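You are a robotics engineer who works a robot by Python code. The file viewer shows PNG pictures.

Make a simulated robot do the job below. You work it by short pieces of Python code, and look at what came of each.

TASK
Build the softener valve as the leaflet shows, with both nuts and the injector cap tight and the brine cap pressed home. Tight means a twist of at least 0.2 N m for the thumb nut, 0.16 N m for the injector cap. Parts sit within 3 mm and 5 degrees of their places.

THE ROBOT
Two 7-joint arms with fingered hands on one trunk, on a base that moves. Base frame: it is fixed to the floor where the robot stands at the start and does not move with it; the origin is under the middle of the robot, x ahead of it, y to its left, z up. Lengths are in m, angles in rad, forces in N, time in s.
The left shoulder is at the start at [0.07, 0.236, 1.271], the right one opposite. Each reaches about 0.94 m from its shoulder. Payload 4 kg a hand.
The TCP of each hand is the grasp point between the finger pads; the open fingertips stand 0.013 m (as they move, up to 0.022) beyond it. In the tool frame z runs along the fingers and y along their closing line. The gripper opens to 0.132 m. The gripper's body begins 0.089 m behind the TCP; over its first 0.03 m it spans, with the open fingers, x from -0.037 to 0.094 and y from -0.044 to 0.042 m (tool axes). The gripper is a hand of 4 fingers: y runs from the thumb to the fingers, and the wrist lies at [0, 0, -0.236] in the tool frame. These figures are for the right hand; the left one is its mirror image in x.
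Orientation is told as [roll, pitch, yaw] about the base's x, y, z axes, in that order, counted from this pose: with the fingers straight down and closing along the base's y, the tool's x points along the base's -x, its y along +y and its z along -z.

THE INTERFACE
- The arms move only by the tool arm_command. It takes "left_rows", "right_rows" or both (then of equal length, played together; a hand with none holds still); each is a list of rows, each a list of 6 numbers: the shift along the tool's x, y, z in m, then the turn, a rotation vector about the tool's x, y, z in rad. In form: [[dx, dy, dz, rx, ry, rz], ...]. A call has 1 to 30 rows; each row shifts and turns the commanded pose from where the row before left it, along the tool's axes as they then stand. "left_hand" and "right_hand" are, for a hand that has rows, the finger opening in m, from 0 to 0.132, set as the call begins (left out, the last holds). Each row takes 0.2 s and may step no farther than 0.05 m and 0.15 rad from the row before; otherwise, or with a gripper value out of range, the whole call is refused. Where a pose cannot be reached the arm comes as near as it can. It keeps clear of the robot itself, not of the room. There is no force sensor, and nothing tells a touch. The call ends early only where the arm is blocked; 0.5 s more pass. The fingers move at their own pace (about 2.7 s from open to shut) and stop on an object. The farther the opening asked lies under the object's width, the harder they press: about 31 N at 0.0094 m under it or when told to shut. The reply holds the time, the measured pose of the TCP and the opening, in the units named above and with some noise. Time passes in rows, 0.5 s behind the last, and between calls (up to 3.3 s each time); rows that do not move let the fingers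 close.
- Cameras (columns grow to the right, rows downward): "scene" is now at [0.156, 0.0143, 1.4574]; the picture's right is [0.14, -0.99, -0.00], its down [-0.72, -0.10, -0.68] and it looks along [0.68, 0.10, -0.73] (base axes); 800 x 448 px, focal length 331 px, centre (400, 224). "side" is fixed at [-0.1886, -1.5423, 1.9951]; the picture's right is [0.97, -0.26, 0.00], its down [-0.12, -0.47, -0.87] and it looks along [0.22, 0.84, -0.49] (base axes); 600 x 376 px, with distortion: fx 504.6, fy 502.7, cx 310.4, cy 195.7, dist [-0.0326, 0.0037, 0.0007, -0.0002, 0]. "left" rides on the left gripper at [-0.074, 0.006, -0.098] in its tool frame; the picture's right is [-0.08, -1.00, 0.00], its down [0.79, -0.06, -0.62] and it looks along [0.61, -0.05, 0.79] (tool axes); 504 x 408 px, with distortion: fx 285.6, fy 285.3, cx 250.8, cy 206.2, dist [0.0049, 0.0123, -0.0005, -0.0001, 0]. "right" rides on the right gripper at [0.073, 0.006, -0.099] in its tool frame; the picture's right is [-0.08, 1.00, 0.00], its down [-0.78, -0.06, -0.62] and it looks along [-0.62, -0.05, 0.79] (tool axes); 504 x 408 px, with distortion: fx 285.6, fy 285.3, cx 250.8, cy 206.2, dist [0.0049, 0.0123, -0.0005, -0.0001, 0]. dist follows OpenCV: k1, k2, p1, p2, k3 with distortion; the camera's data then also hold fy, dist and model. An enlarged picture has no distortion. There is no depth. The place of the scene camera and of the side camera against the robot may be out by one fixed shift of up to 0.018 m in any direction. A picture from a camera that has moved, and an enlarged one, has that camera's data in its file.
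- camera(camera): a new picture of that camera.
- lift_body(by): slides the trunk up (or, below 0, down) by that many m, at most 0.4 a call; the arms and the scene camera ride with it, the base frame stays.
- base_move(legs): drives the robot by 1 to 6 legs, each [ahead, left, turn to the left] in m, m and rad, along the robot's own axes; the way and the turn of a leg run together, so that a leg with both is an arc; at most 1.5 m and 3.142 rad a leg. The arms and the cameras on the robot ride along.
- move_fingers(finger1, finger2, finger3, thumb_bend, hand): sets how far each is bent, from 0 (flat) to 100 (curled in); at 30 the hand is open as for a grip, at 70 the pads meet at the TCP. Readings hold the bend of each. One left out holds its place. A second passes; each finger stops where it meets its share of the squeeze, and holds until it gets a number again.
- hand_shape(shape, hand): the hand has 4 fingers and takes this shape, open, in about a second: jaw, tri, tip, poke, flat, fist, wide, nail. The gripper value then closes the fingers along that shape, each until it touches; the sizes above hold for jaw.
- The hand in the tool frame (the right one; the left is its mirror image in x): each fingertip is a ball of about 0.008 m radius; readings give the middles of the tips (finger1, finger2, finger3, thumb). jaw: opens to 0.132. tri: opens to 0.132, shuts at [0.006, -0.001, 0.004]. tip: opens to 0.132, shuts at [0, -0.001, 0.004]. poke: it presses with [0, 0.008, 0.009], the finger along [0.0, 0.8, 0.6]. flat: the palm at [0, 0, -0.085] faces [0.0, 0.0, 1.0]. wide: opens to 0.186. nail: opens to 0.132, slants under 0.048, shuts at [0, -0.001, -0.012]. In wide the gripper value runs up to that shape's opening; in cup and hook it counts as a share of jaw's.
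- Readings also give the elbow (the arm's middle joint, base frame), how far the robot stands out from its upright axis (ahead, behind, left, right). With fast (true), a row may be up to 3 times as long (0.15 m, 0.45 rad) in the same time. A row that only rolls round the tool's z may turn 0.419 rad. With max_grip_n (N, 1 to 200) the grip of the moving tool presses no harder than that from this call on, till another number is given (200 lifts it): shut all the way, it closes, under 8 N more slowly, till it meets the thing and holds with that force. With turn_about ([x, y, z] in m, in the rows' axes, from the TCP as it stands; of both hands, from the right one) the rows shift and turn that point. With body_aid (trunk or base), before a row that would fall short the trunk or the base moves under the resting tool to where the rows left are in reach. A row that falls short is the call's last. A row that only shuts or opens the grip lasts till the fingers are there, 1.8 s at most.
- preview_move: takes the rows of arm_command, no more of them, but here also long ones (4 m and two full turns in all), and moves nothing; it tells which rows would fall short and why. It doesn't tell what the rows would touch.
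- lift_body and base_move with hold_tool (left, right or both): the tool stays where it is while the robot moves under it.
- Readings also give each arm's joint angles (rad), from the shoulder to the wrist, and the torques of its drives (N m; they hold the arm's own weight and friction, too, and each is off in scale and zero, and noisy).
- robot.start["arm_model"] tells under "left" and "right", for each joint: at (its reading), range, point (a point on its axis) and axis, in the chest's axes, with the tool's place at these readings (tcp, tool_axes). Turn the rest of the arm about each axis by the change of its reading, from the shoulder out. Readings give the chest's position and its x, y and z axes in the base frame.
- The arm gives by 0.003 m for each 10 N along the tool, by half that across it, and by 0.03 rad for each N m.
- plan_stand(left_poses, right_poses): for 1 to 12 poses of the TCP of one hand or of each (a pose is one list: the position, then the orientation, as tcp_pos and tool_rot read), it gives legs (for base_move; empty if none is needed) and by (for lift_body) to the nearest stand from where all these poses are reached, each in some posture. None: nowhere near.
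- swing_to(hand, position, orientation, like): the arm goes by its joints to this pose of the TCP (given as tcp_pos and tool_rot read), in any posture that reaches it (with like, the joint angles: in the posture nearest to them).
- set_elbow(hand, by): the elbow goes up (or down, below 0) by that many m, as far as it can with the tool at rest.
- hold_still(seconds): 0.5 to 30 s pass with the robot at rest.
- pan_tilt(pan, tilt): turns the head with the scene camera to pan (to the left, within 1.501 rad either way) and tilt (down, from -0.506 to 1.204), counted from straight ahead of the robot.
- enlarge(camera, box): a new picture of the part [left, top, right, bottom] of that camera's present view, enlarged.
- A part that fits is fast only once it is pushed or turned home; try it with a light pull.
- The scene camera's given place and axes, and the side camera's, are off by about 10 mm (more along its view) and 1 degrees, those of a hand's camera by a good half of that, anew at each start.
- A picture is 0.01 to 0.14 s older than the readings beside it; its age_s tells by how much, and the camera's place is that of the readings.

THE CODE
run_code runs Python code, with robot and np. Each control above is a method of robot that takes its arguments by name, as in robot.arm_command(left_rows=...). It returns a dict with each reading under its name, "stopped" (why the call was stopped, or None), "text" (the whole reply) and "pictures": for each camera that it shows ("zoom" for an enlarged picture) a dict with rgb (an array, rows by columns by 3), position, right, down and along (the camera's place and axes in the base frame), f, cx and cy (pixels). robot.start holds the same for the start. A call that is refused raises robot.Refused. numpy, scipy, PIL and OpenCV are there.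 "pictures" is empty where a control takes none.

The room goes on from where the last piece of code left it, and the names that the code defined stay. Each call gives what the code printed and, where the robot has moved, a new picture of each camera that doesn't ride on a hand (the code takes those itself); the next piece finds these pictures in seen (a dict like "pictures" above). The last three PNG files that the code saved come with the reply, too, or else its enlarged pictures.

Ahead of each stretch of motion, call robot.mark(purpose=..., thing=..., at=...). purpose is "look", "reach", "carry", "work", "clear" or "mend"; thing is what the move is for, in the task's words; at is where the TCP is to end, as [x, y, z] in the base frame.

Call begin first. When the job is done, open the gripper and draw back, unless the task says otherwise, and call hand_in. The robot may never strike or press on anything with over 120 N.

Request:
begin()

```text
The code runs in /workdir/runs/start0.
t: 0.0
left_tcp_pos: [0.4592, 0.157, 1.1644]
left_tool_rot: [-0.001, 0.002, 0.001]
left_grip_width: 0.1319
left_shape: jaw
left_bend: [30.0, 30.0, 30.0, 30.0]
left_fingertips: [[-0.0227, 0.0742, 0.0053], [-0.0007, 0.0737, 0.0054], [0.0231, 0.0737, 0.0051], [-0.0002, -0.0757, 0.0044]]
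left_joint angles: [2.327, 0.59, -1.878, 1.969, -1.461, 0.618, -1.826]
left_joint torques: [13.52, -1.72, 8.4, -5.95, -0.13, -0.18, 0.02]
left_elbow: [0.2969, 0.4027, 1.4727]
right_tcp_pos: [0.3796, -0.1572, 1.1901]
right_tool_rot: [0.0, 0.002, -0.002]
right_grip_width: 0.1318
right_shape: jaw
right_bend: [30.0, 30.0, 30.0, 30.0]
right_fingertips: [[0.0232, 0.0745, 0.0045], [0.0, 0.0741, 0.0051], [-0.0235, 0.0738, 0.0051], [0.0004, -0.0752, 0.0036]]
right_joint angles: [2.431, 0.681, -1.761, 2.22, -1.459, 0.742, 1.518]
right_joint torques: [12.05, -1.71, 6.53, -4.66, -0.06, 0.05, 0.25]
right_elbow: [0.2645, -0.4311, 1.4876]
trunk travel left (down, up): [-0.75, 0.19]
robot x, y, heading: [-0.0015, 0.0041, -0.005]
stands out: [0.56, 0.288, 0.477, 0.502]
chest position: [0.0039, -0.0009, 1.2703]
chest axes: [[1.0, 0.0, -0.003], [0.0, 1.0, 0.0], [0.003, 0.0, 1.0]]
head pan, tilt: [0.14, 0.817]
at 0 s; pictures: scene, side
```

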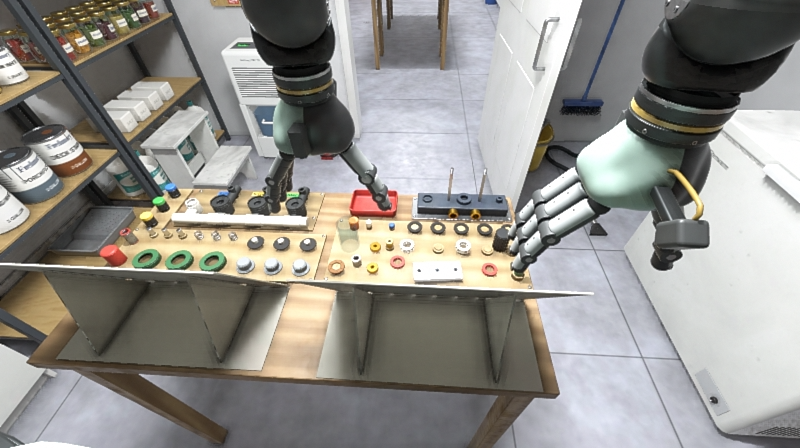

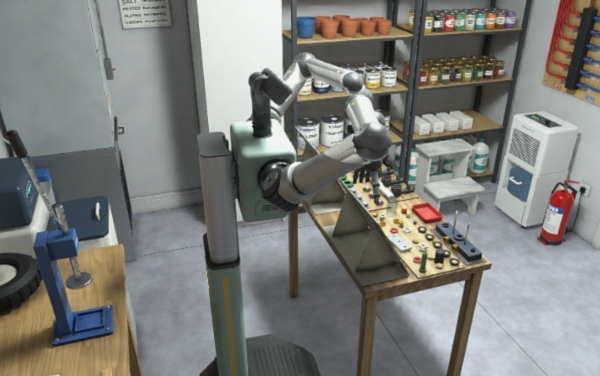

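```python
from PIL import Image
import os
print(robot.start.keys())
def save(p,name):
    Image.fromarray(p['rgb']).save(name)
r=robot.enlarge(camera='scene',box=[310,155,540,295]); save(r['pictures']['zoom'],'a.png')
print(r['pictures']['zoom'].keys(), r['pictures']['zoom']['rgb'].shape)
r=robot.enlarge(camera='scene',box=[90,160,330,295]); save(r['pictures']['zoom'],'b.png')
r=robot.enlarge(camera='side',box=[280,130,500,300]); save(r['pictures']['zoom'],'c.png')
print(robot.start['arm_model'])
print(r['text'])
```

```text
dict_keys(['stopped', 'text', 't', 'left_tcp_pos', 'left_tool_rot', 'left_grip_width', 'left_shape', 'left_bend', 'left_fingertips', 'left_joint angles', 'left_joint torques', 'left_elbow', 'right_tcp_pos', 'right_tool_rot', 'right_grip_width', 'right_shape', 'right_bend', 'right_fingertips', 'right_joint angles', 'right_joint torques', 'right_elbow', 'trunk travel left (down, up)', 'robot x, y, heading', 'stands out', 'chest position', 'chest axes', 'head pan, tilt', 'pictures', 'arm_model'])
dict_keys(['position', 'right', 'down', 'along', 'f', 'cx', 'cy', 'age_s', 'rgb']) (448, 800, 3)
{'left': {'at': [2.32617, 0.58922, -1.87885, 1.96803, -1.46049, 0.6175, -1.82614], 'range': [[-1.15192, 2.96706], [-0.40143, 2.56563], [-2.56563, 2.56563], [0.03491, 2.51327], [-1.46608, 1.46608], [-2.00713, 2.00713], [-3.00197, 3.00197]], 'point': [[0.0661, 0.1623, 0.0005], [0.0661, 0.2356, 0.0005], [0.129, 0.2935, 0.06], [0.2944, 0.4038, 0.2036], [0.4068, 0.1453, 0.1972], [0.4511, 0.1568, 0.1334], [0.4514, 0.1568, 0.0784]], 'axis': [[0.0, -1.0, 0.0], [-0.6878, 0.0, 0.7259], [-0.6035, -0.5558, -0.5717], [0.5331, 0.252, -0.8077], [-0.7859, -0.206, -0.583], [-0.2527, 0.9675, -0.0013], [-0.0051, 0.0, 1.0]], 'slides': [False, False, False, False, False, False, False],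 'tcp': [0.4523, 0.1568, -0.1029], 'tool_axes': [[-1.0, -0.0002, -0.0051], [-0.0002, 1.0, 0.0], [0.0051, 0.0, -1.0]]}, 'right': {'at': [2.43037, 0.68138, -1.76104, 2.22041, -1.45944, 0.74246, 1.51774], 'range': [[-1.15192, 2.96706], [-0.40143, 2.56563], [-2.56563, 2.56563], [0.03491, 2.51327], [-1.46608, 1.46608], [-2.00713, 2.00713], [-3.00197, 3.00197]], 'point': [[0.0661, -0.1622, 0.0005], [0.0661, -0.2354, 0.0005], [0.1188, -0.3011, 0.062], [0.2587, -0.4303, 0.2163], [0.3179, -0.1546, 0.2151], [0.3712, -0.1575, 0.1575], [0.3715, -0.1574, 0.1025]], 'axis': [[0.0, -1.0, 0.0], [0.7596, 0.0, -0.6504], [0.5052, -0.6298, 0.59], [-0.6685, 0.1469, 0.7291], [0.7324, -0.0402, 0.6796], [0.0541, 0.9985, 0.0008], [0.0049, 0.0006, -1.0]], 'slides': [False, False, False, False, False, False, False], 'tcp': [0.3723, -0.1573, -0.0788], 'tool_axes': [[-1.0, 0.0011, -0.0049], [0.0011, 1.0, 0.0006], [0.0049, 0.0006, -1.0]]}}
2.19 times; it has an f, cx and cy of its own
at 0 s; pictures: a.png, b.png, c.png
```

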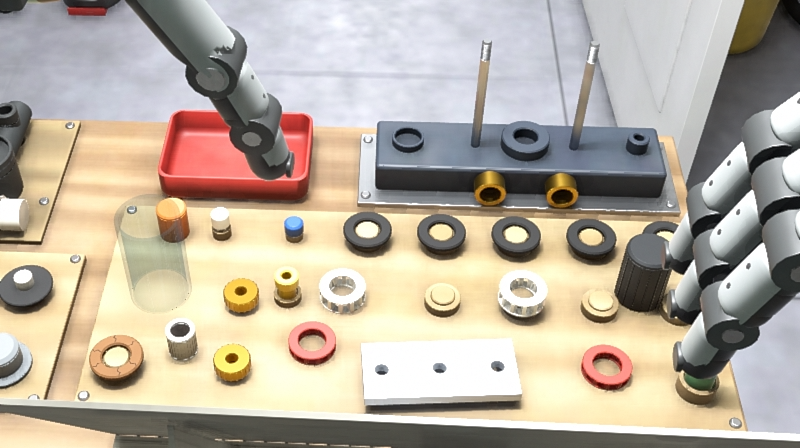

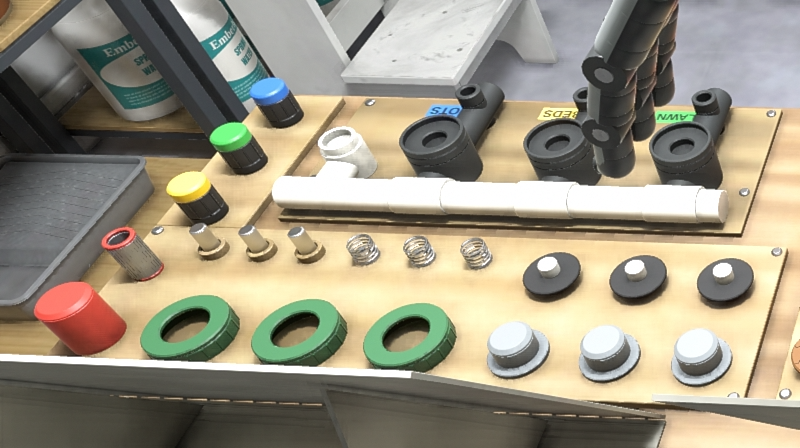

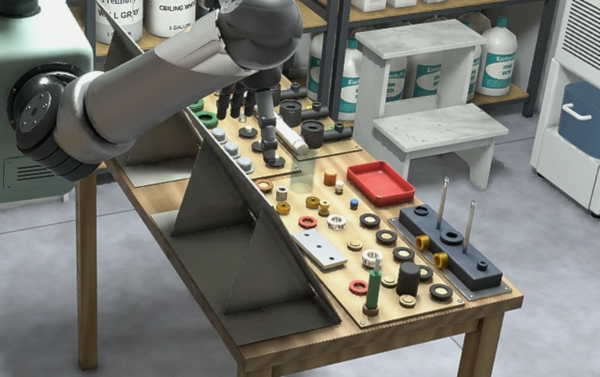

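```python
r=robot.camera(camera='left'); pl=r['pictures']['left']; save(pl,'a.png')
print({k:v for k,v in pl.items() if k!='rgb'})
r=robot.camera(camera='right'); pr=r['pictures']['right']; save(pr,'b.png')
print({k:v for k,v in pr.items() if k!='rgb'})
r=robot.camera(camera='scene'); ps=r['pictures']['scene']; 
print({k:v for k,v in ps.items() if k!='rgb'})
```

```text
{'position': array([0.5328, 0.1629, 1.2628]), 'right': array([ 0.079 , -0.9969,  0.    ]), 'down': array([-0.7846, -0.0621,  0.6167]), 'along': array([-0.6149, -0.0487, -0.7871]), 'f': 285.6, 'cx': 250.8, 'cy': 206.2, 'fy': 285.3, 'dist': array([ 0.0049,  0.0123, -0.0005, -0.0001,  0.    ]), 'model': 'radial', 'age_s': 0.026}
{'position': array([ 0.3074, -0.1499,  1.2877]), 'right': array([0.0787, 0.9969, 0.0016]), 'down': array([ 0.786 , -0.0631,  0.615 ]), 'along': array([ 0.6132, -0.0472, -0.7885]), 'f': 285.6, 'cx': 250.8, 'cy': 206.2, 'fy': 285.3, 'dist': array([ 0.0049,  0.0123, -0.0005, -0.0001,  0.    ]), 'model': 'radial', 'age_s': 0.047}
{'position': array([0.156 , 0.0143, 1.4574]), 'right': array([ 1.397e-01, -9.902e-01, -5.000e-04]), 'down': array([-0.7236, -0.1018, -0.6827]), 'along': array([ 0.6759,  0.0957, -0.7307]), 'f': 331.2, 'cx': 400.0, 'cy': 224.0, 'age_s': 0.045}
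at 0 s; pictures: a.png, b.png
```

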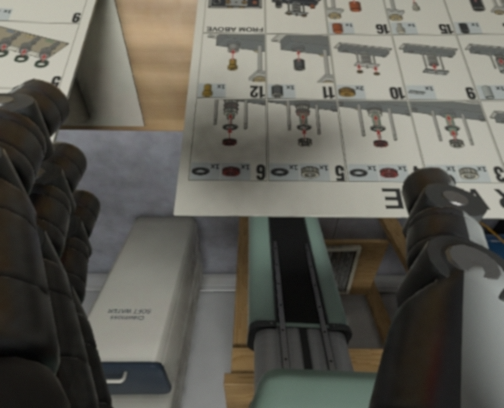

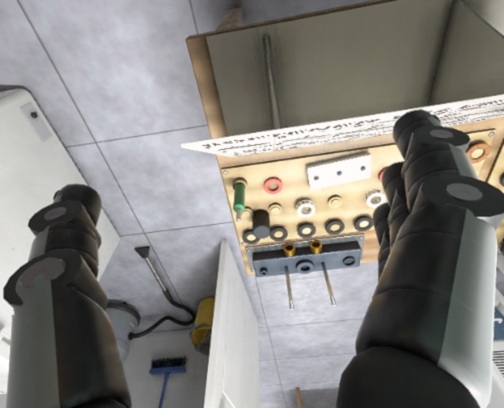

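```python
r=robot.enlarge(camera='left',box=[170,0,504,230]); z=r['pictures']['zoom']
Image.fromarray(z['rgb'][::-1,::-1]).resize((1008,816),Image.LANCZOS).save('a.png')
print(r['text'], z['rgb'].shape)
r=robot.camera(camera='side'); p=r['pictures']['side']
Image.fromarray(p['rgb']).resize((1200,752),Image.LANCZOS).save('b.png')
print({k:v for k,v in p.items() if k!='rgb'})
Image.fromarray(ps['rgb']).resize((1600,896),Image.LANCZOS).save('c.png')
```

```text
1.52 times; it has an f, cx and cy of its own (408, 504, 3)
{'position': array([-0.1886, -1.5423,  1.9951]), 'right': array([ 0.9669, -0.2551,  0.    ]), 'down': array([-0.1243, -0.4713, -0.8732]), 'along': array([ 0.2227,  0.8443, -0.4874]), 'f': 504.6, 'cx': 310.4, 'cy': 195.7, 'fy': 502.7, 'dist': array([-0.0326,  0.0037,  0.0007, -0.0002,  0.    ]), 'model': 'radial', 'age_s': 0.08}
at 0 s; pictures: a.png, b.png, c.png
```

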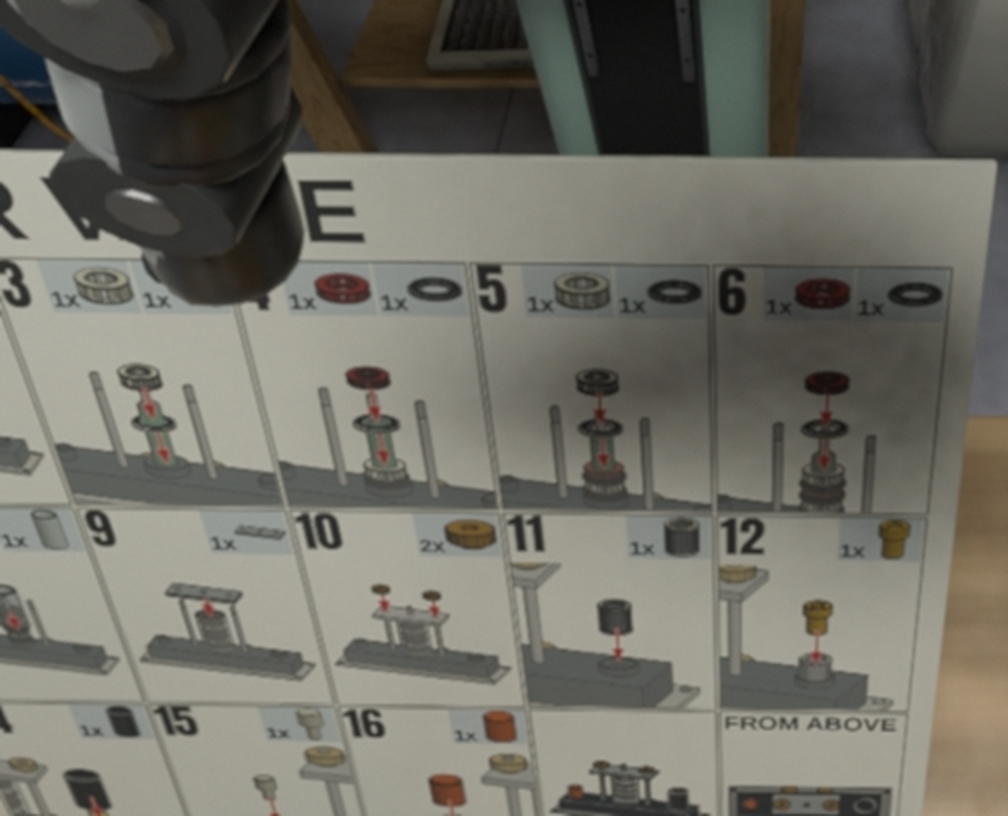

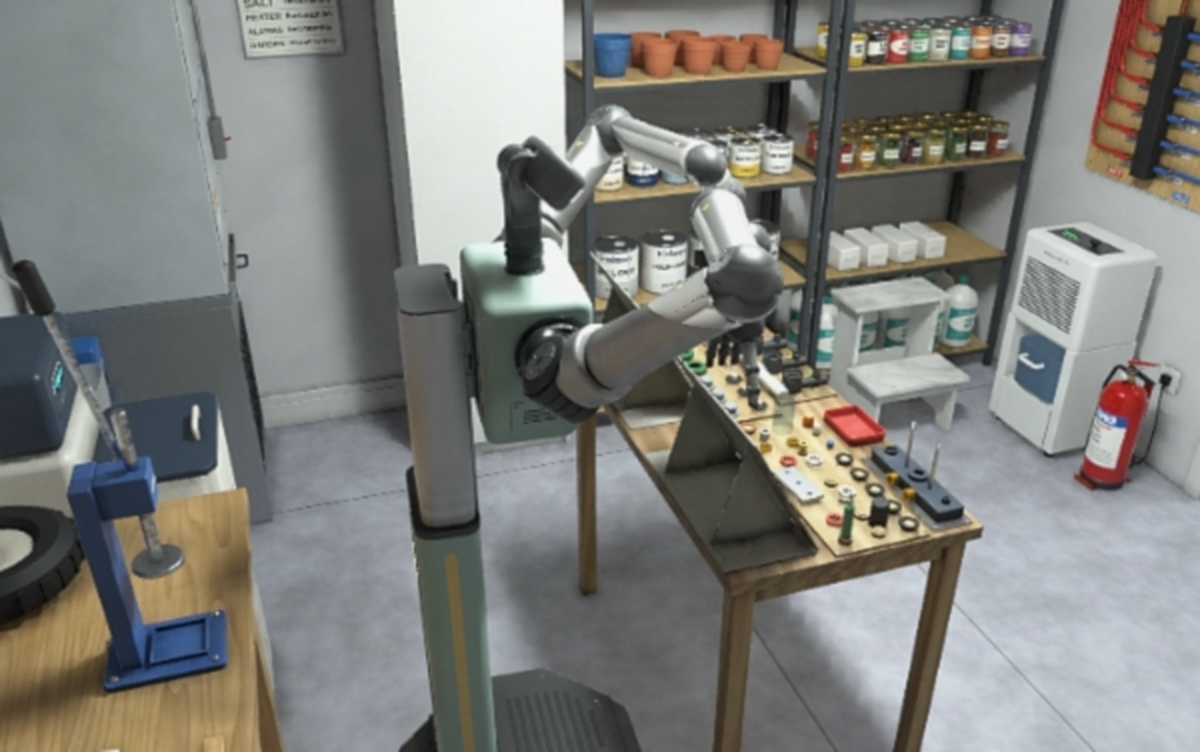

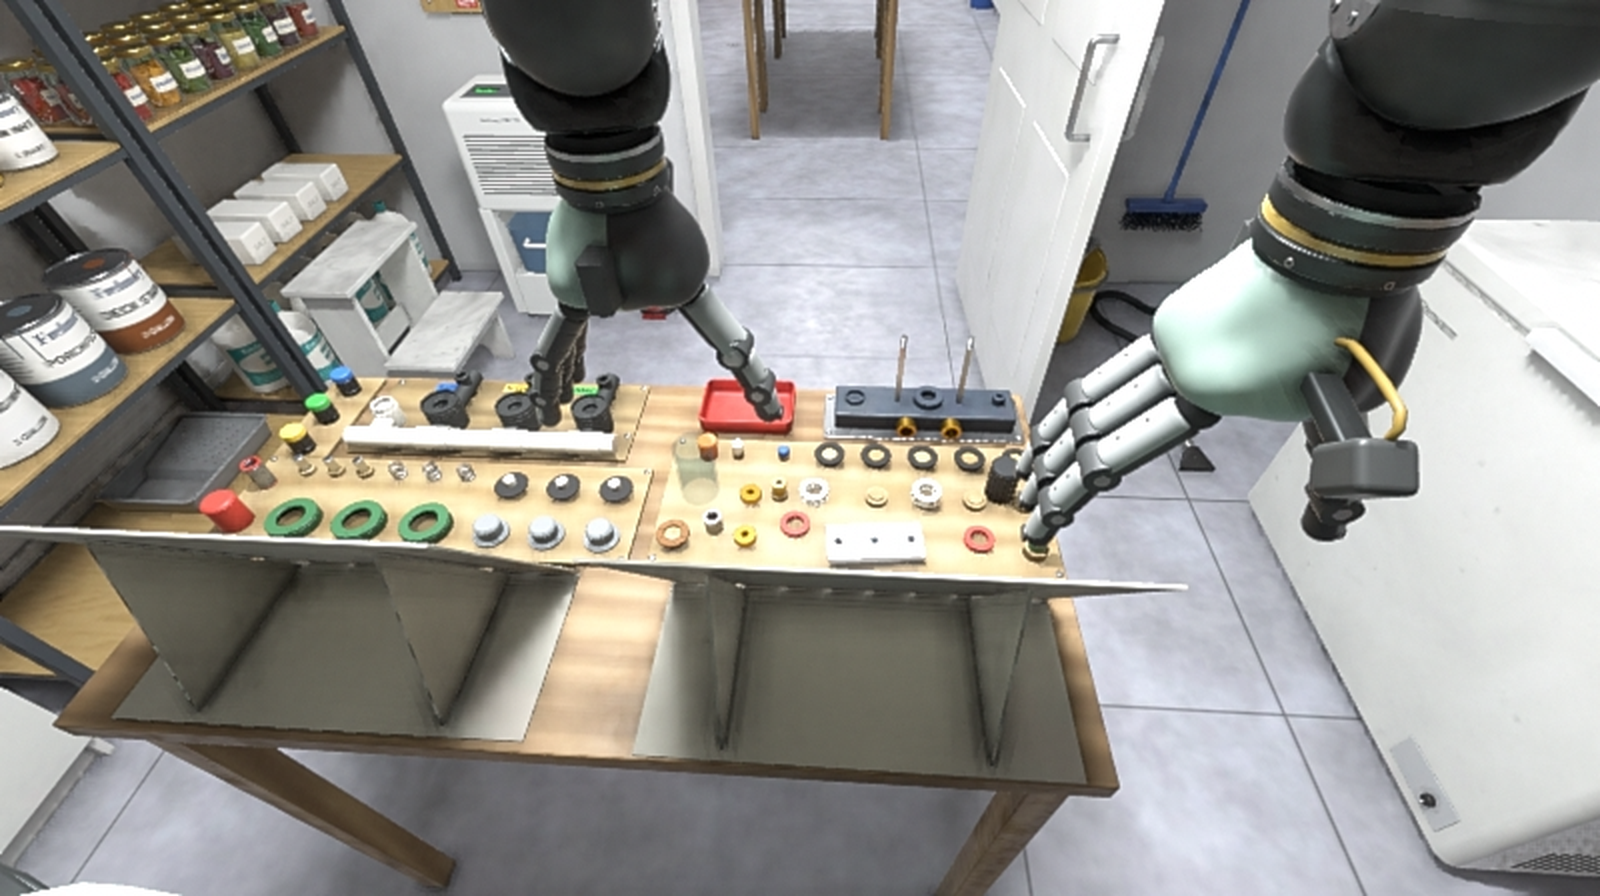

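```python
import cv2
from scipy.spatial.transform import Rotation as Rot
np.set_printoptions(precision=4,suppress=True,linewidth=160)
def ray(p,u,v):
    f=p['f']; fy=p.get('fy',f)
    if 'dist' in p and p['dist'] is not None:
        K=np.array([[f,0,p['cx']],[0,fy,p['cy']],[0,0,1.]])
        x,y=cv2.undistortPoints(np.array([[[u,v]]],float),K,np.array(p['dist'],float))[0,0]
    else:
        x=(u-p['cx'])/f; y=(v-p['cy'])/fy
    d=np.array(p['right'])*x+np.array(p['down'])*y+np.array(p['along'])
    return np.array(p['position'],float),d/np.linalg.norm(d)
def proj(p,X):
    X=np.atleast_2d(np.array(X,float))-np.array(p['position'])
    R=np.array([p['right'],p['down'],p['along']]); c=X@R.T
    f=p['f']; fy=p.get('fy',f)
    x=c[:,0]/c[:,2]; y=c[:,1]/c[:,2]
    if 'dist' in p and p['dist'] is not None:
        k1,k2,p1,p2,k3=p['dist']; r2=x*x+y*y; s=1+k1*r2+k2*r2**2+k3*r2**3
        x,y=x*s+2*p1*x*y+p2*(r2+2*x*x), y*s+p1*(r2+2*y*y)+2*p2*x*y
    return np.stack([x*f+p['cx'],y*fy+p['cy']],1)
def onz(p,u,v,z):
    o,d=ray(p,u,v); return o+d*(z-o[2])/d[2]
def tri(*obs):
    A=np.zeros((3,3));b=np.zeros(3);rs=[]
    for p,u,v in obs:
        o,d=ray(p,u,v);M=np.eye(3)-np.outer(d,d);A+=M;b+=M@o;rs.append((o,M))
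    X=np.linalg.solve(A,b)
    return X,[round(float(np.linalg.norm(M@(X-o))),4) for o,M in rs]
side0=p; scene0=ps; left0=pl; right0=pr
print('near right corner',tri((ps,558,395),(p,362,287),(pr,187,37)))
print('stud1 top',tri((ps,452,168),(p,456.5,211.5),(pr,334,304)))
print('stud2 top',tri((ps,485,169),(p,469,223),(pr,291,307)))
print('leaflet corner',tri((ps,594,294),(pr,181,145)))
for z in [0.76,0.78,0.8]:
    print(z,[onz(ps,*q,z) for q in [(558,395),(28,361),(510,197),(180,188)]],onz(p,491,265,z))
print('floor')
for n,q in dict(legNR=(470,447),door_near=(510,205),door_hinge=(479,140),doorframeL=(360,138),dehum=(258,156),stool=(255,178),freezerA=(624,254),freezerB=(725,440),bucket=(535,168),vac=(600,235),shelf=(230,140)).items(): print(n,onz(ps,*q,0))
for n,q in dict(dehum1=(496,208),dehum2=(523,229),ext=(550,243),stool=(476,213),stool2=(436,220),legFL=(294,297),bench=(135,262)).items(): print(n,onz(p,*q,0))
```

```text
near right corner (array([ 0.3567, -0.2334,  0.8415]), [0.0096, 0.0106, 0.0063])
stud1 top (array([ 0.8182, -0.0223,  0.9602]), [0.0023, 0.0019, 0.0029])
stud2 top (array([ 0.8287, -0.1046,  0.9557]), [0.0046, 0.0037, 0.0046])
leaflet corner (array([ 0.4098, -0.2078,  1.0802]), [0.0078, 0.0078])
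0.76 [array([ 0.3935, -0.262 ,  0.76  ]), array([0.3073, 0.8172, 0.76  ]), array([ 0.963, -0.218,  0.76 ]), array([0.8593, 0.8269, 0.76  ])] [ 0.9348 -0.1466  0.76  ]
0.78 [array([ 0.3867, -0.2541,  0.78  ]), array([0.303 , 0.7942, 0.78  ]), array([ 0.9398, -0.2113,  0.78  ]), array([0.8392, 0.8036, 0.78  ])] [ 0.9166 -0.1692  0.78  ]
0.8 [array([ 0.3799, -0.2462,  0.8   ]), array([0.2986, 0.7712, 0.8   ]), array([ 0.9167, -0.2046,  0.8   ]), array([0.819 , 0.7802, 0.8   ])] [ 0.8984 -0.1918  0.8   ]
floor
legNR [ 0.4231 -0.2087  0.    ]
door_near [ 1.7653 -0.4647  0.    ]
door_hinge [ 2.4891 -0.2854  0.    ]
doorframeL [2.3865 0.6509 0.    ]
dehum [2.0436 1.3503 0.    ]
stool [1.7958 1.2601 0.    ]
freezerA [ 1.4516 -1.0577  0.    ]
freezerB [ 0.5785 -1.1531  0.    ]
bucket [ 2.181  -0.6741  0.    ]
vac [ 1.5797 -0.9634  0.    ]
shelf [2.216  1.6612 0.    ]
dehum1 [2.0738 1.3536 0.    ]
dehum2 [ 2.0948  1.0356 -0.    ]
ext [2.169  0.8293 0.    ]
stool [1.8813 1.3262 0.    ]
stool2 [1.5361 1.3124 0.    ]
legFL [0.3111 0.7355 0.    ]
bench [-0.6228  1.3396  0.    ]
at 0 s; pictures: none, as the robot has not moved
```

```python
robot.mark(purpose='look',thing='way round the table',at=[0.38,-0.157,1.19])
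r=robot.pan_tilt(pan=-1.0,tilt=0.95)
print(r['text'])
p1=r['pictures']['scene']
Image.fromarray(p1['rgb']).resize((1600,896),Image.LANCZOS).save('a.png')
```

```text
t: 1.8
left_tcp_pos: [0.4596, 0.1568, 1.1647]
left_tool_rot: [-0.001, 0.002, 0.001]
left_grip_width: 0.1319
left_shape: jaw
left_bend: [30.0, 30.0, 30.0, 30.0]
left_fingertips: [[-0.0227, 0.0742, 0.0053], [-0.0007, 0.0737, 0.0054], [0.0231, 0.0737, 0.0051], [-0.0002, -0.0757, 0.0044]]
left_joint angles: [2.327, 0.588, -1.88, 1.965, -1.461, 0.62, -1.827]
left_joint torques: [13.56, -2.17, 8.38, -5.74, -0.12, -0.16, 0.03]
left_elbow: [0.3008, 0.4025, 1.4744]
right_tcp_pos: [0.3798, -0.1573, 1.1898]
right_tool_rot: [0.0, 0.002, -0.002]
right_grip_width: 0.1318
right_shape: jaw
right_bend: [30.0, 30.0, 30.0, 30.0]
right_fingertips: [[0.0232, 0.0745, 0.0045], [0.0, 0.0741, 0.0051], [-0.0235, 0.0738, 0.0051], [0.0004, -0.0752, 0.0036]]
right_joint angles: [2.429, 0.681, -1.761, 2.22, -1.459, 0.742, 1.517]
right_joint torques: [12.16, -1.16, 6.27, -4.92, -0.02, 0.09, 0.24]
right_elbow: [0.263, -0.431, 1.4848]
trunk travel left (down, up): [-0.75, 0.19]
robot x, y, heading: [-0.0015, 0.0041, -0.005]
stands out: [0.56, 0.288, 0.476, 0.502]
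chest position: [0.0039, -0.0009, 1.2703]
chest axes: [[1.0, 0.0, -0.0031], [0.0, 1.0, 0.0001], [0.0031, -0.0001, 1.0]]
head pan, tilt: [-1.002, 0.948]
Traceback (most recent call last):
  File "code5", line 5, in <module>
    p1=r['pictures']['scene']
       ~~~~~~~~~~~~~^^^^^^^^^
KeyError: 'scene'
at 2 s; pictures: scene, side
```

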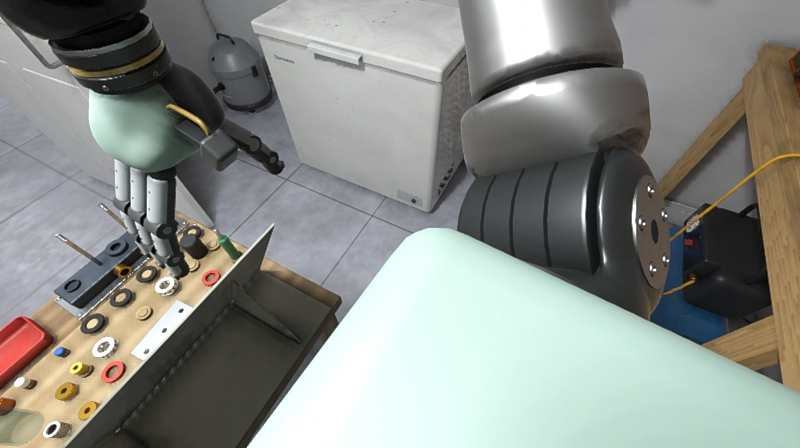

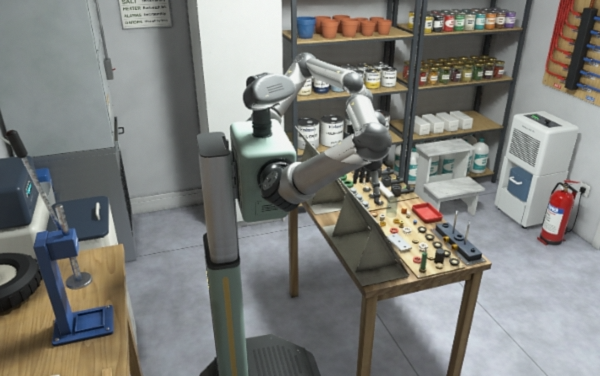

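```python
p1=seen['scene']; s1=seen['side']
print({k:v for k,v in p1.items() if k!='rgb'})
for n,q in dict(freezNear=(430,212),freezFar=(300,163),door=(214,226),vac=(245,112)).items(): print(n,onz(p1,*q,0))
print('freezer top',[onz(p1,*q,0.85) for q in [(442,70),(252,20)]])
print('table corner',onz(p1,341,298,0.845), 'leaflet corner',tri((p1,274,224),(right0,181,145),(scene0,594,294)))
print('bench',[onz(p1,*q,0.9) for q in [(765,45),(745,80),(780,350)]], [onz(s1,*q,0.9) for q in [(122,245),(130,375)]])
for z in [0.15,0.2,0.25,0.3]:
    print(z,[onz(s1,*q,z) for q in [(246,338),(270,334),(309,350),(318,372),(200,374),(216,357)]])
r=robot.enlarge(camera='side',box=[150,250,400,376]); save(r['pictures']['zoom'],'a.png')
for q in [[0.8,0.0,0.87,0,0,np.pi]]:
    try: print(robot.plan_stand(right_poses=[[0.82,-0.06,0.9,0,0,np.pi],[0.6,-0.15,0.86,0,0,np.pi],[0.6,0.22,0.86,0,0,np.pi]])['text'])
    except Exception as e: print(e)
```

```text
{'position': array([ 0.1042, -0.0776,  1.4447]), 'right': array([-0.842 , -0.5395,  0.0025]), 'down': array([-0.44  ,  0.684 , -0.5818]), 'along': array([ 0.3122, -0.491 , -0.8133]), 'f': 331.2, 'cx': 400.0, 'cy': 224.0, 'age_s': 0.032}
freezNear [ 0.5637 -1.1076 -0.    ]
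freezFar [ 1.4274 -1.0056  0.    ]
door [ 1.4857 -0.4023  0.    ]
vac [ 2.1039 -1.1764  0.    ]
freezer top [array([ 0.5537, -1.0396,  0.85  ]), array([ 1.3553, -0.9529,  0.85  ])]
table corner [ 0.3354 -0.2314  0.845 ] leaflet corner (array([ 0.4233, -0.2199,  1.0478]), [0.0086, 0.0053, 0.013])
bench [array([-0.3107, -1.6754,  0.9   ]), array([-0.2606, -1.3964,  0.9   ]), array([-0.3294, -0.5262,  0.9   ])] [array([-0.4792,  0.1645,  0.9   ]), array([-0.4213, -0.4939,  0.9   ])]
0.15 [array([-0.0287,  0.3229,  0.15  ]), array([0.0923, 0.3198, 0.15  ]), array([0.255, 0.166, 0.15 ]), array([0.2609, 0.0241, 0.15  ]), array([-0.2676,  0.15  ,  0.15  ]), array([-0.186 ,  0.2352,  0.15  ])]
0.2 [array([-0.033 ,  0.2724,  0.2   ]), array([0.0847, 0.2694, 0.2   ]), array([0.243 , 0.1197, 0.2   ]), array([ 0.2488, -0.0183,  0.2   ]), array([-0.2654,  0.1042,  0.2   ]), array([-0.186,  0.187,  0.2  ])]
0.25 [array([-0.0374,  0.2218,  0.25  ]), array([0.0771, 0.2189, 0.25  ]), array([0.231 , 0.0734, 0.25  ]), array([ 0.2366, -0.0608,  0.25  ]), array([-0.2633,  0.0583,  0.25  ]), array([-0.1861,  0.1388,  0.25  ])]
0.3 [array([-0.0417,  0.1713,  0.3   ]), array([0.0695, 0.1684, 0.3   ]), array([0.219 , 0.0271, 0.3   ]), array([ 0.2244, -0.1032,  0.3   ]), array([-0.2611,  0.0124,  0.3   ]), array([-0.1862,  0.0907,  0.3   ])]
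legs: [[0.15, 0.075, 0.0], [0.0, 0.0, 0.262]]
by: 0.0
at 2 s; pictures: scene, side, a.png
```

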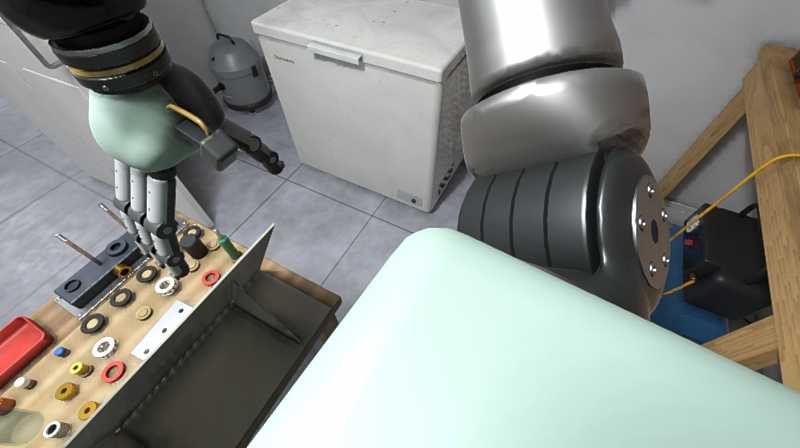

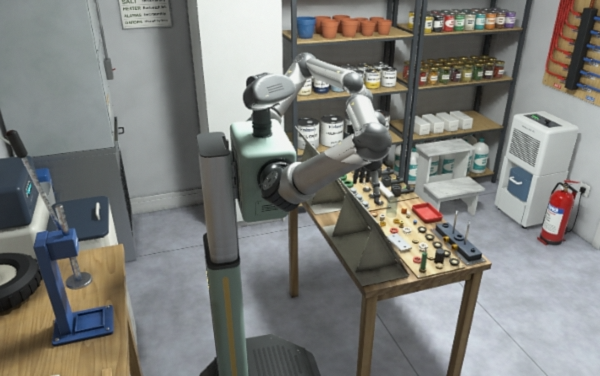

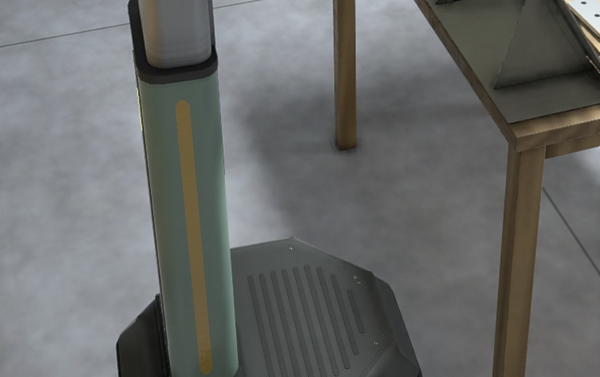

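```python
print(onz(right0,222,240,0),onz(right0,230,245,0),tri((right0,222,240),(p1,214,226)))
for q in [(582,0),(519,200),(570,0),(510,200)]:
    o,d=ray(scene0,*q); print(q,[o[:2]+d[:2]/d[0]*(x-o[0]) for x in (1.5,1.6)])
print('freezer r0',onz(right0,121,237,0),onz(right0,28,88,0), onz(right0,30,90,0))
r=robot.enlarge(camera='scene',box=[0,100,320,280]); save(r['pictures']['zoom'],'a.png'); z1=r['pictures']['zoom']
r=robot.enlarge(camera='right',box=[150,120,400,320]); save(r['pictures']['zoom'],'b.png'); z2=r['pictures']['zoom']
r=robot.enlarge(camera='side',box=[400,200,600,376]); save(r['pictures']['zoom'],'c.png'); z3=r['pictures']['zoom']
print(proj(side0,[[1.49,-0.4,0],[1.49,-0.4,1],[1.49,-0.4,2]]))
```

```text
[ 1.5638 -0.4291  0.    ] [ 1.6123 -0.3844  0.    ] (array([-0.4666,  0.0394,  2.0614]), [0.0236, 0.0236])
(582, 0) [array([ 1.5   , -0.3964]), array([ 1.6  , -0.427])]
(519, 200) [array([ 1.5   , -0.4219]), array([ 1.6   , -0.4544])]
(570, 0) [array([ 1.5   , -0.3591]), array([ 1.6   , -0.3869])]
(510, 200) [array([ 1.5   , -0.3774]), array([ 1.6   , -0.4066])]
freezer r0 [ 1.4872 -1.0518  0.    ] [ 0.5928 -1.127   0.    ] [ 0.6012 -1.1232  0.    ]
[[596.637  409.0146]
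 [672.7408 228.94  ]
 [794.3822 -75.9424]]
at 2 s; pictures: a.png, b.png, c.png
```

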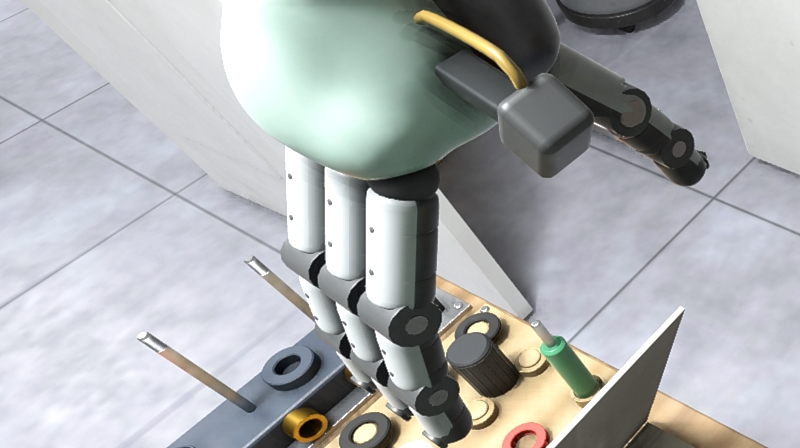

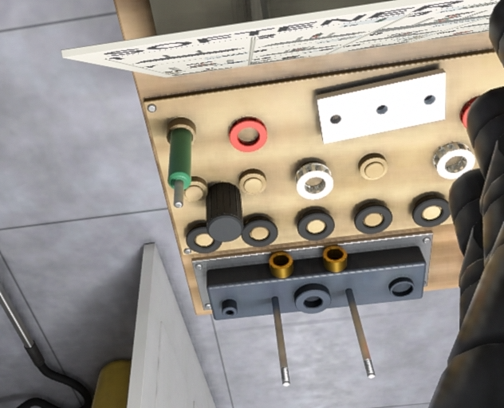

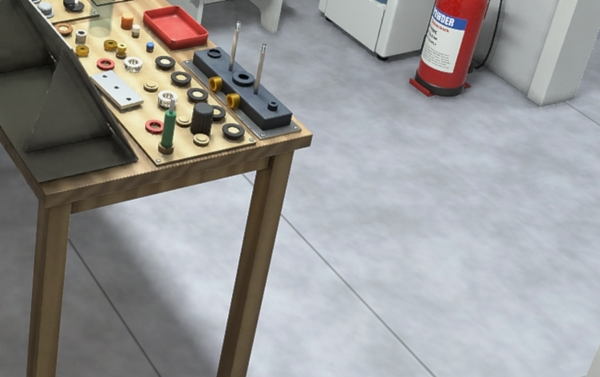

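```python
def st(r,h=None):
    print('t',r.get('t'),'stopped',r.get('stopped'),'base',r.get('robot x, y, heading'),'chest',r.get('chest position'))
    for s in ([h] if h else ['left','right']):
        print(s,r[s+'_tcp_pos'],r[s+'_tool_rot'],'w',r[s+'_grip_width'],r[s+'_shape'],'q',r[s+'_joint angles'])
robot.mark(purpose='reach',thing='working side of the table',at=[0.55,-0.23,1.19])
r=robot.base_move(legs=[[-0.056,-0.272,0.105],[0,-0.62,1.571]])
st(r); print(r['stands out'])
```

```text
t 7.7 stopped None base [0.3932, -0.6232, 1.685] chest [0.3925, -0.6203, 1.2709]
left [0.1876, -0.185, 1.1639] [0.0, 0.001, 1.679] w 0.1319 jaw q [2.327, 0.588, -1.878, 1.967, -1.461, 0.618, -1.827]
right [0.5086, -0.2295, 1.1891] [0.0, 0.001, 1.678] w 0.1318 jaw q [2.429, 0.681, -1.761, 2.22, -1.459, 0.744, 1.517]
[0.56, 0.288, 0.477, 0.501]
at 8 s; pictures: scene, side
```

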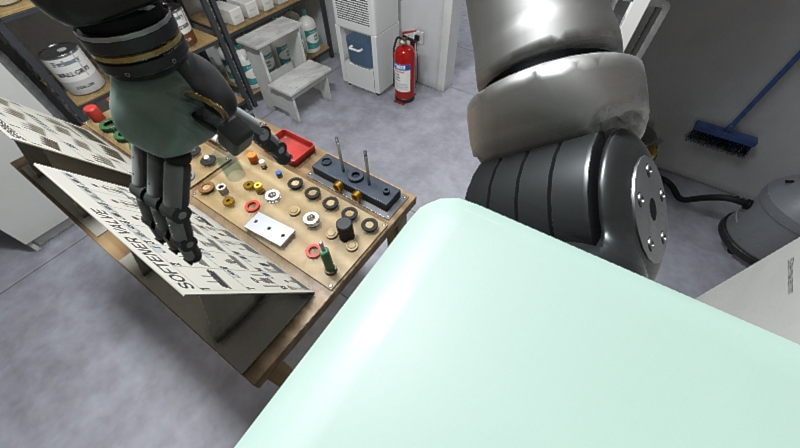

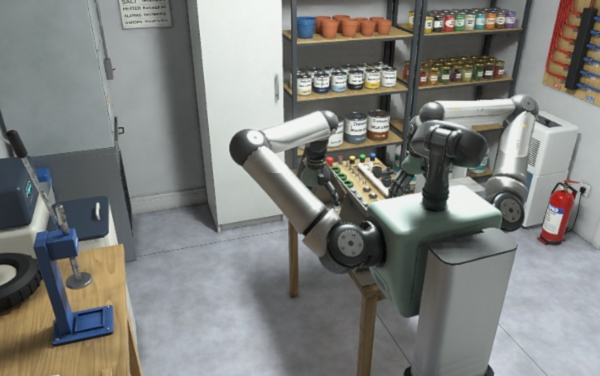

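```python
p2=seen['scene']
print('far corner',tri((p2,416,197),(side0,491,265)), 'near corner',tri((p2,243,377),(side0,362,287),(scene0,558,395),(p1,341,298)))
print('stud1',tri((p2,336,137),(side0,456.5,211.5),(scene0,452,168),(right0,334,304)))
print('stud2',tri((p2,365,151),(side0,469,223),(scene0,485,169),(right0,291,307)))
print('leaflet top corner',tri((p2,184,294),(p1,274,224),(right0,181,145),(scene0,594,294)))
o,d=ray(z3,588,372); print([ (o+d*(y-o[1])/d[1]) for y in (-0.36,-0.38,-0.4,-0.42)])
r=robot.enlarge(camera='scene',box=[180,120,430,300]); save(r['pictures']['zoom'],'a.png'); zp2=r['pictures']['zoom']
r=robot.camera(camera='right'); save(r['pictures']['right'],'b.png'); right2=r['pictures']['right']
r=robot.enlarge(camera='side',box=[520,300,600,376]); save(r['pictures']['zoom'],'c.png'); z4=r['pictures']['zoom']
```

```text
far corner (array([ 0.8908, -0.2099,  0.8174]), [0.0065, 0.0065]) near corner (array([ 0.3611, -0.2306,  0.8285]), [0.0209, 0.0137, 0.009, 0.0192])
stud1 (array([ 0.8256, -0.0225,  0.9551]), [0.0083, 0.0077, 0.002, 0.0019])
stud2 (array([ 0.834 , -0.1054,  0.9526]), [0.0061, 0.0073, 0.0044, 0.0034])
leaflet top corner (array([ 0.4158, -0.2116,  1.065 ]), [0.0102, 0.0133, 0.0076, 0.0095])
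[array([ 1.5928, -0.36  ,  0.1613]), array([ 1.5627, -0.38  ,  0.1923]), array([ 1.5325, -0.4   ,  0.2234]), array([ 1.5024, -0.42  ,  0.2544])]
at 8 s; pictures: a.png, b.png, c.png
```

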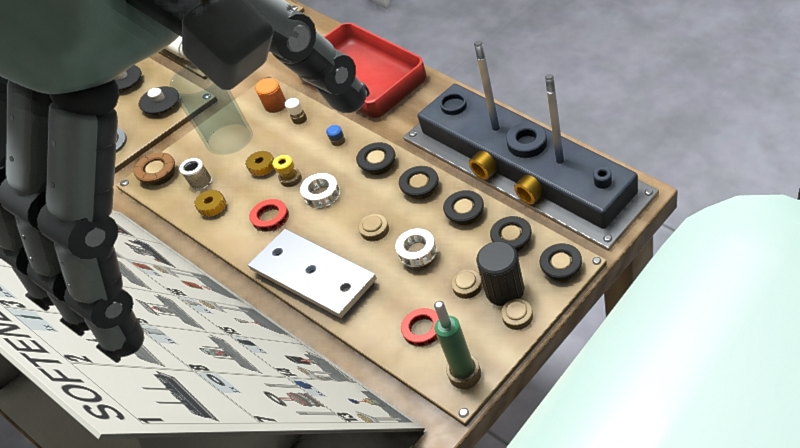

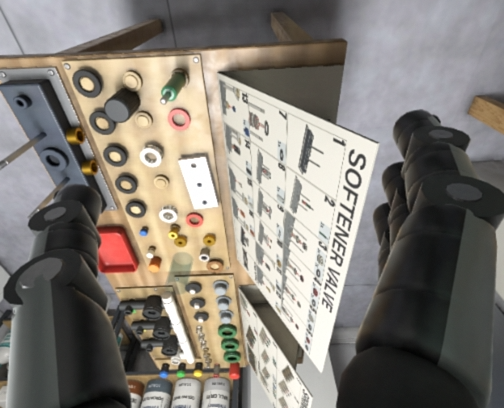

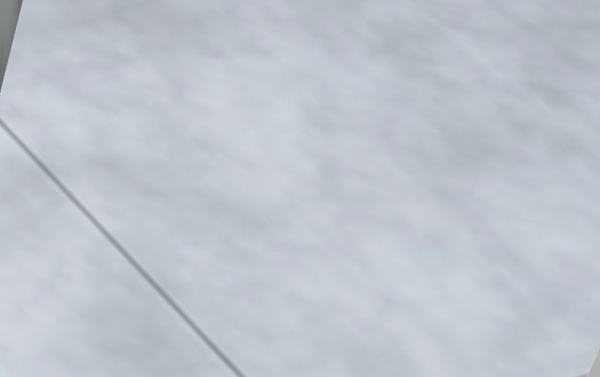

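```python
robot.mark(purpose='reach',thing='working side of the table',at=[0.79,0.11,1.19])
r=robot.base_move(legs=[[0.04,-0.513,0],[0,-0.548,1.571],[0,-0.14,0]])
st(r); print(r['stands out'])
if not r['stopped']:
    robot.mark(purpose='look',thing='leaflet and parts',at=r['right_tcp_pos'])
    r=robot.pan_tilt(pan=0.0,tilt=0.85)
    st(r)
```

```text
t 16.1 stopped None base [1.1961, 0.0016, -3.019] chest [1.1905, 0.0026, 1.2699]
left [0.759, -0.2082, 1.1651] [0.001, 0.002, -3.019] w 0.1319 jaw q [2.327, 0.588, -1.878, 1.967, -1.461, 0.618, -1.826]
right [0.7992, 0.1118, 1.189] [0.001, 0.003, -3.02] w 0.1318 jaw q [2.429, 0.682, -1.761, 2.22, -1.459, 0.744, 1.517]
[0.56, 0.288, 0.476, 0.502]
t 17.8 stopped None base [1.1961, 0.0015, -3.019] chest [1.1915, 0.0005, 1.2708]
left [0.7582, -0.2098, 1.1653] [-0.001, 0.002, -3.019] w 0.1319 jaw q [2.327, 0.588, -1.878, 1.967, -1.461, 0.618, -1.827]
right [0.7982, 0.1115, 1.1895] [-0.001, 0.003, -3.02] w 0.1318 jaw q [2.429, 0.681, -1.761, 2.22, -1.459, 0.744, 1.517]
at 18 s; pictures: scene, side
```

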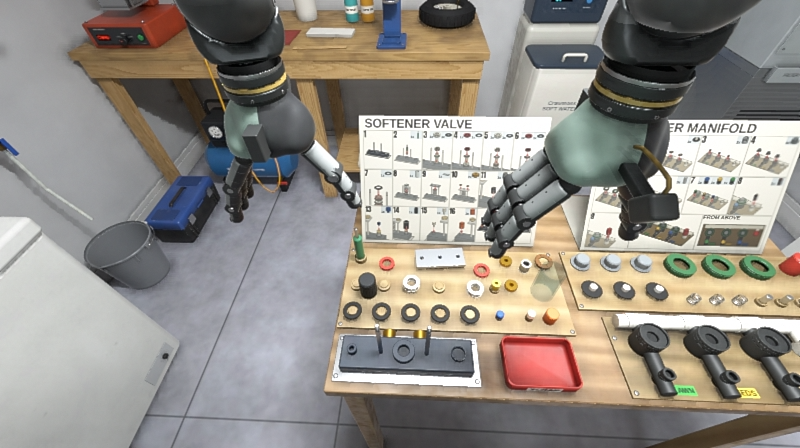

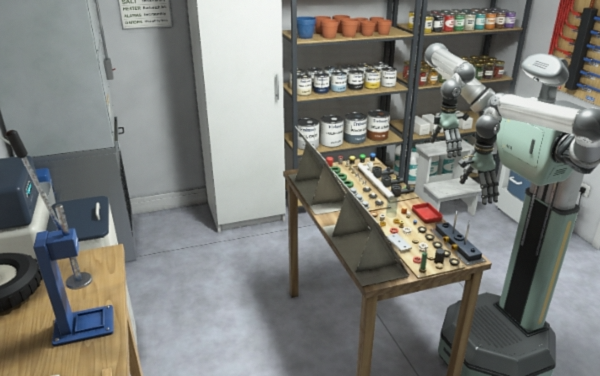

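```python
p3=seen['scene']
def zoom(cam,box,name=None,scale=1):
    r=robot.enlarge(camera=cam,box=[int(b) for b in box]); z=r['pictures']['zoom']
    if name:
        im=Image.fromarray(z['rgb'])
        if scale!=1: im=im.resize((int(im.width*scale),int(im.height*scale)),Image.LANCZOS)
        im.save(name)
    return z
za=zoom('scene',[355,112,460,172],'a.png',1.8)
zb=zoom('scene',[355,160,460,220],'b.png',1.8)
zc=zoom('scene',[355,195,490,250],'c.png',1.8)
```

```text
at 18 s; pictures: a.png, b.png, c.png
```

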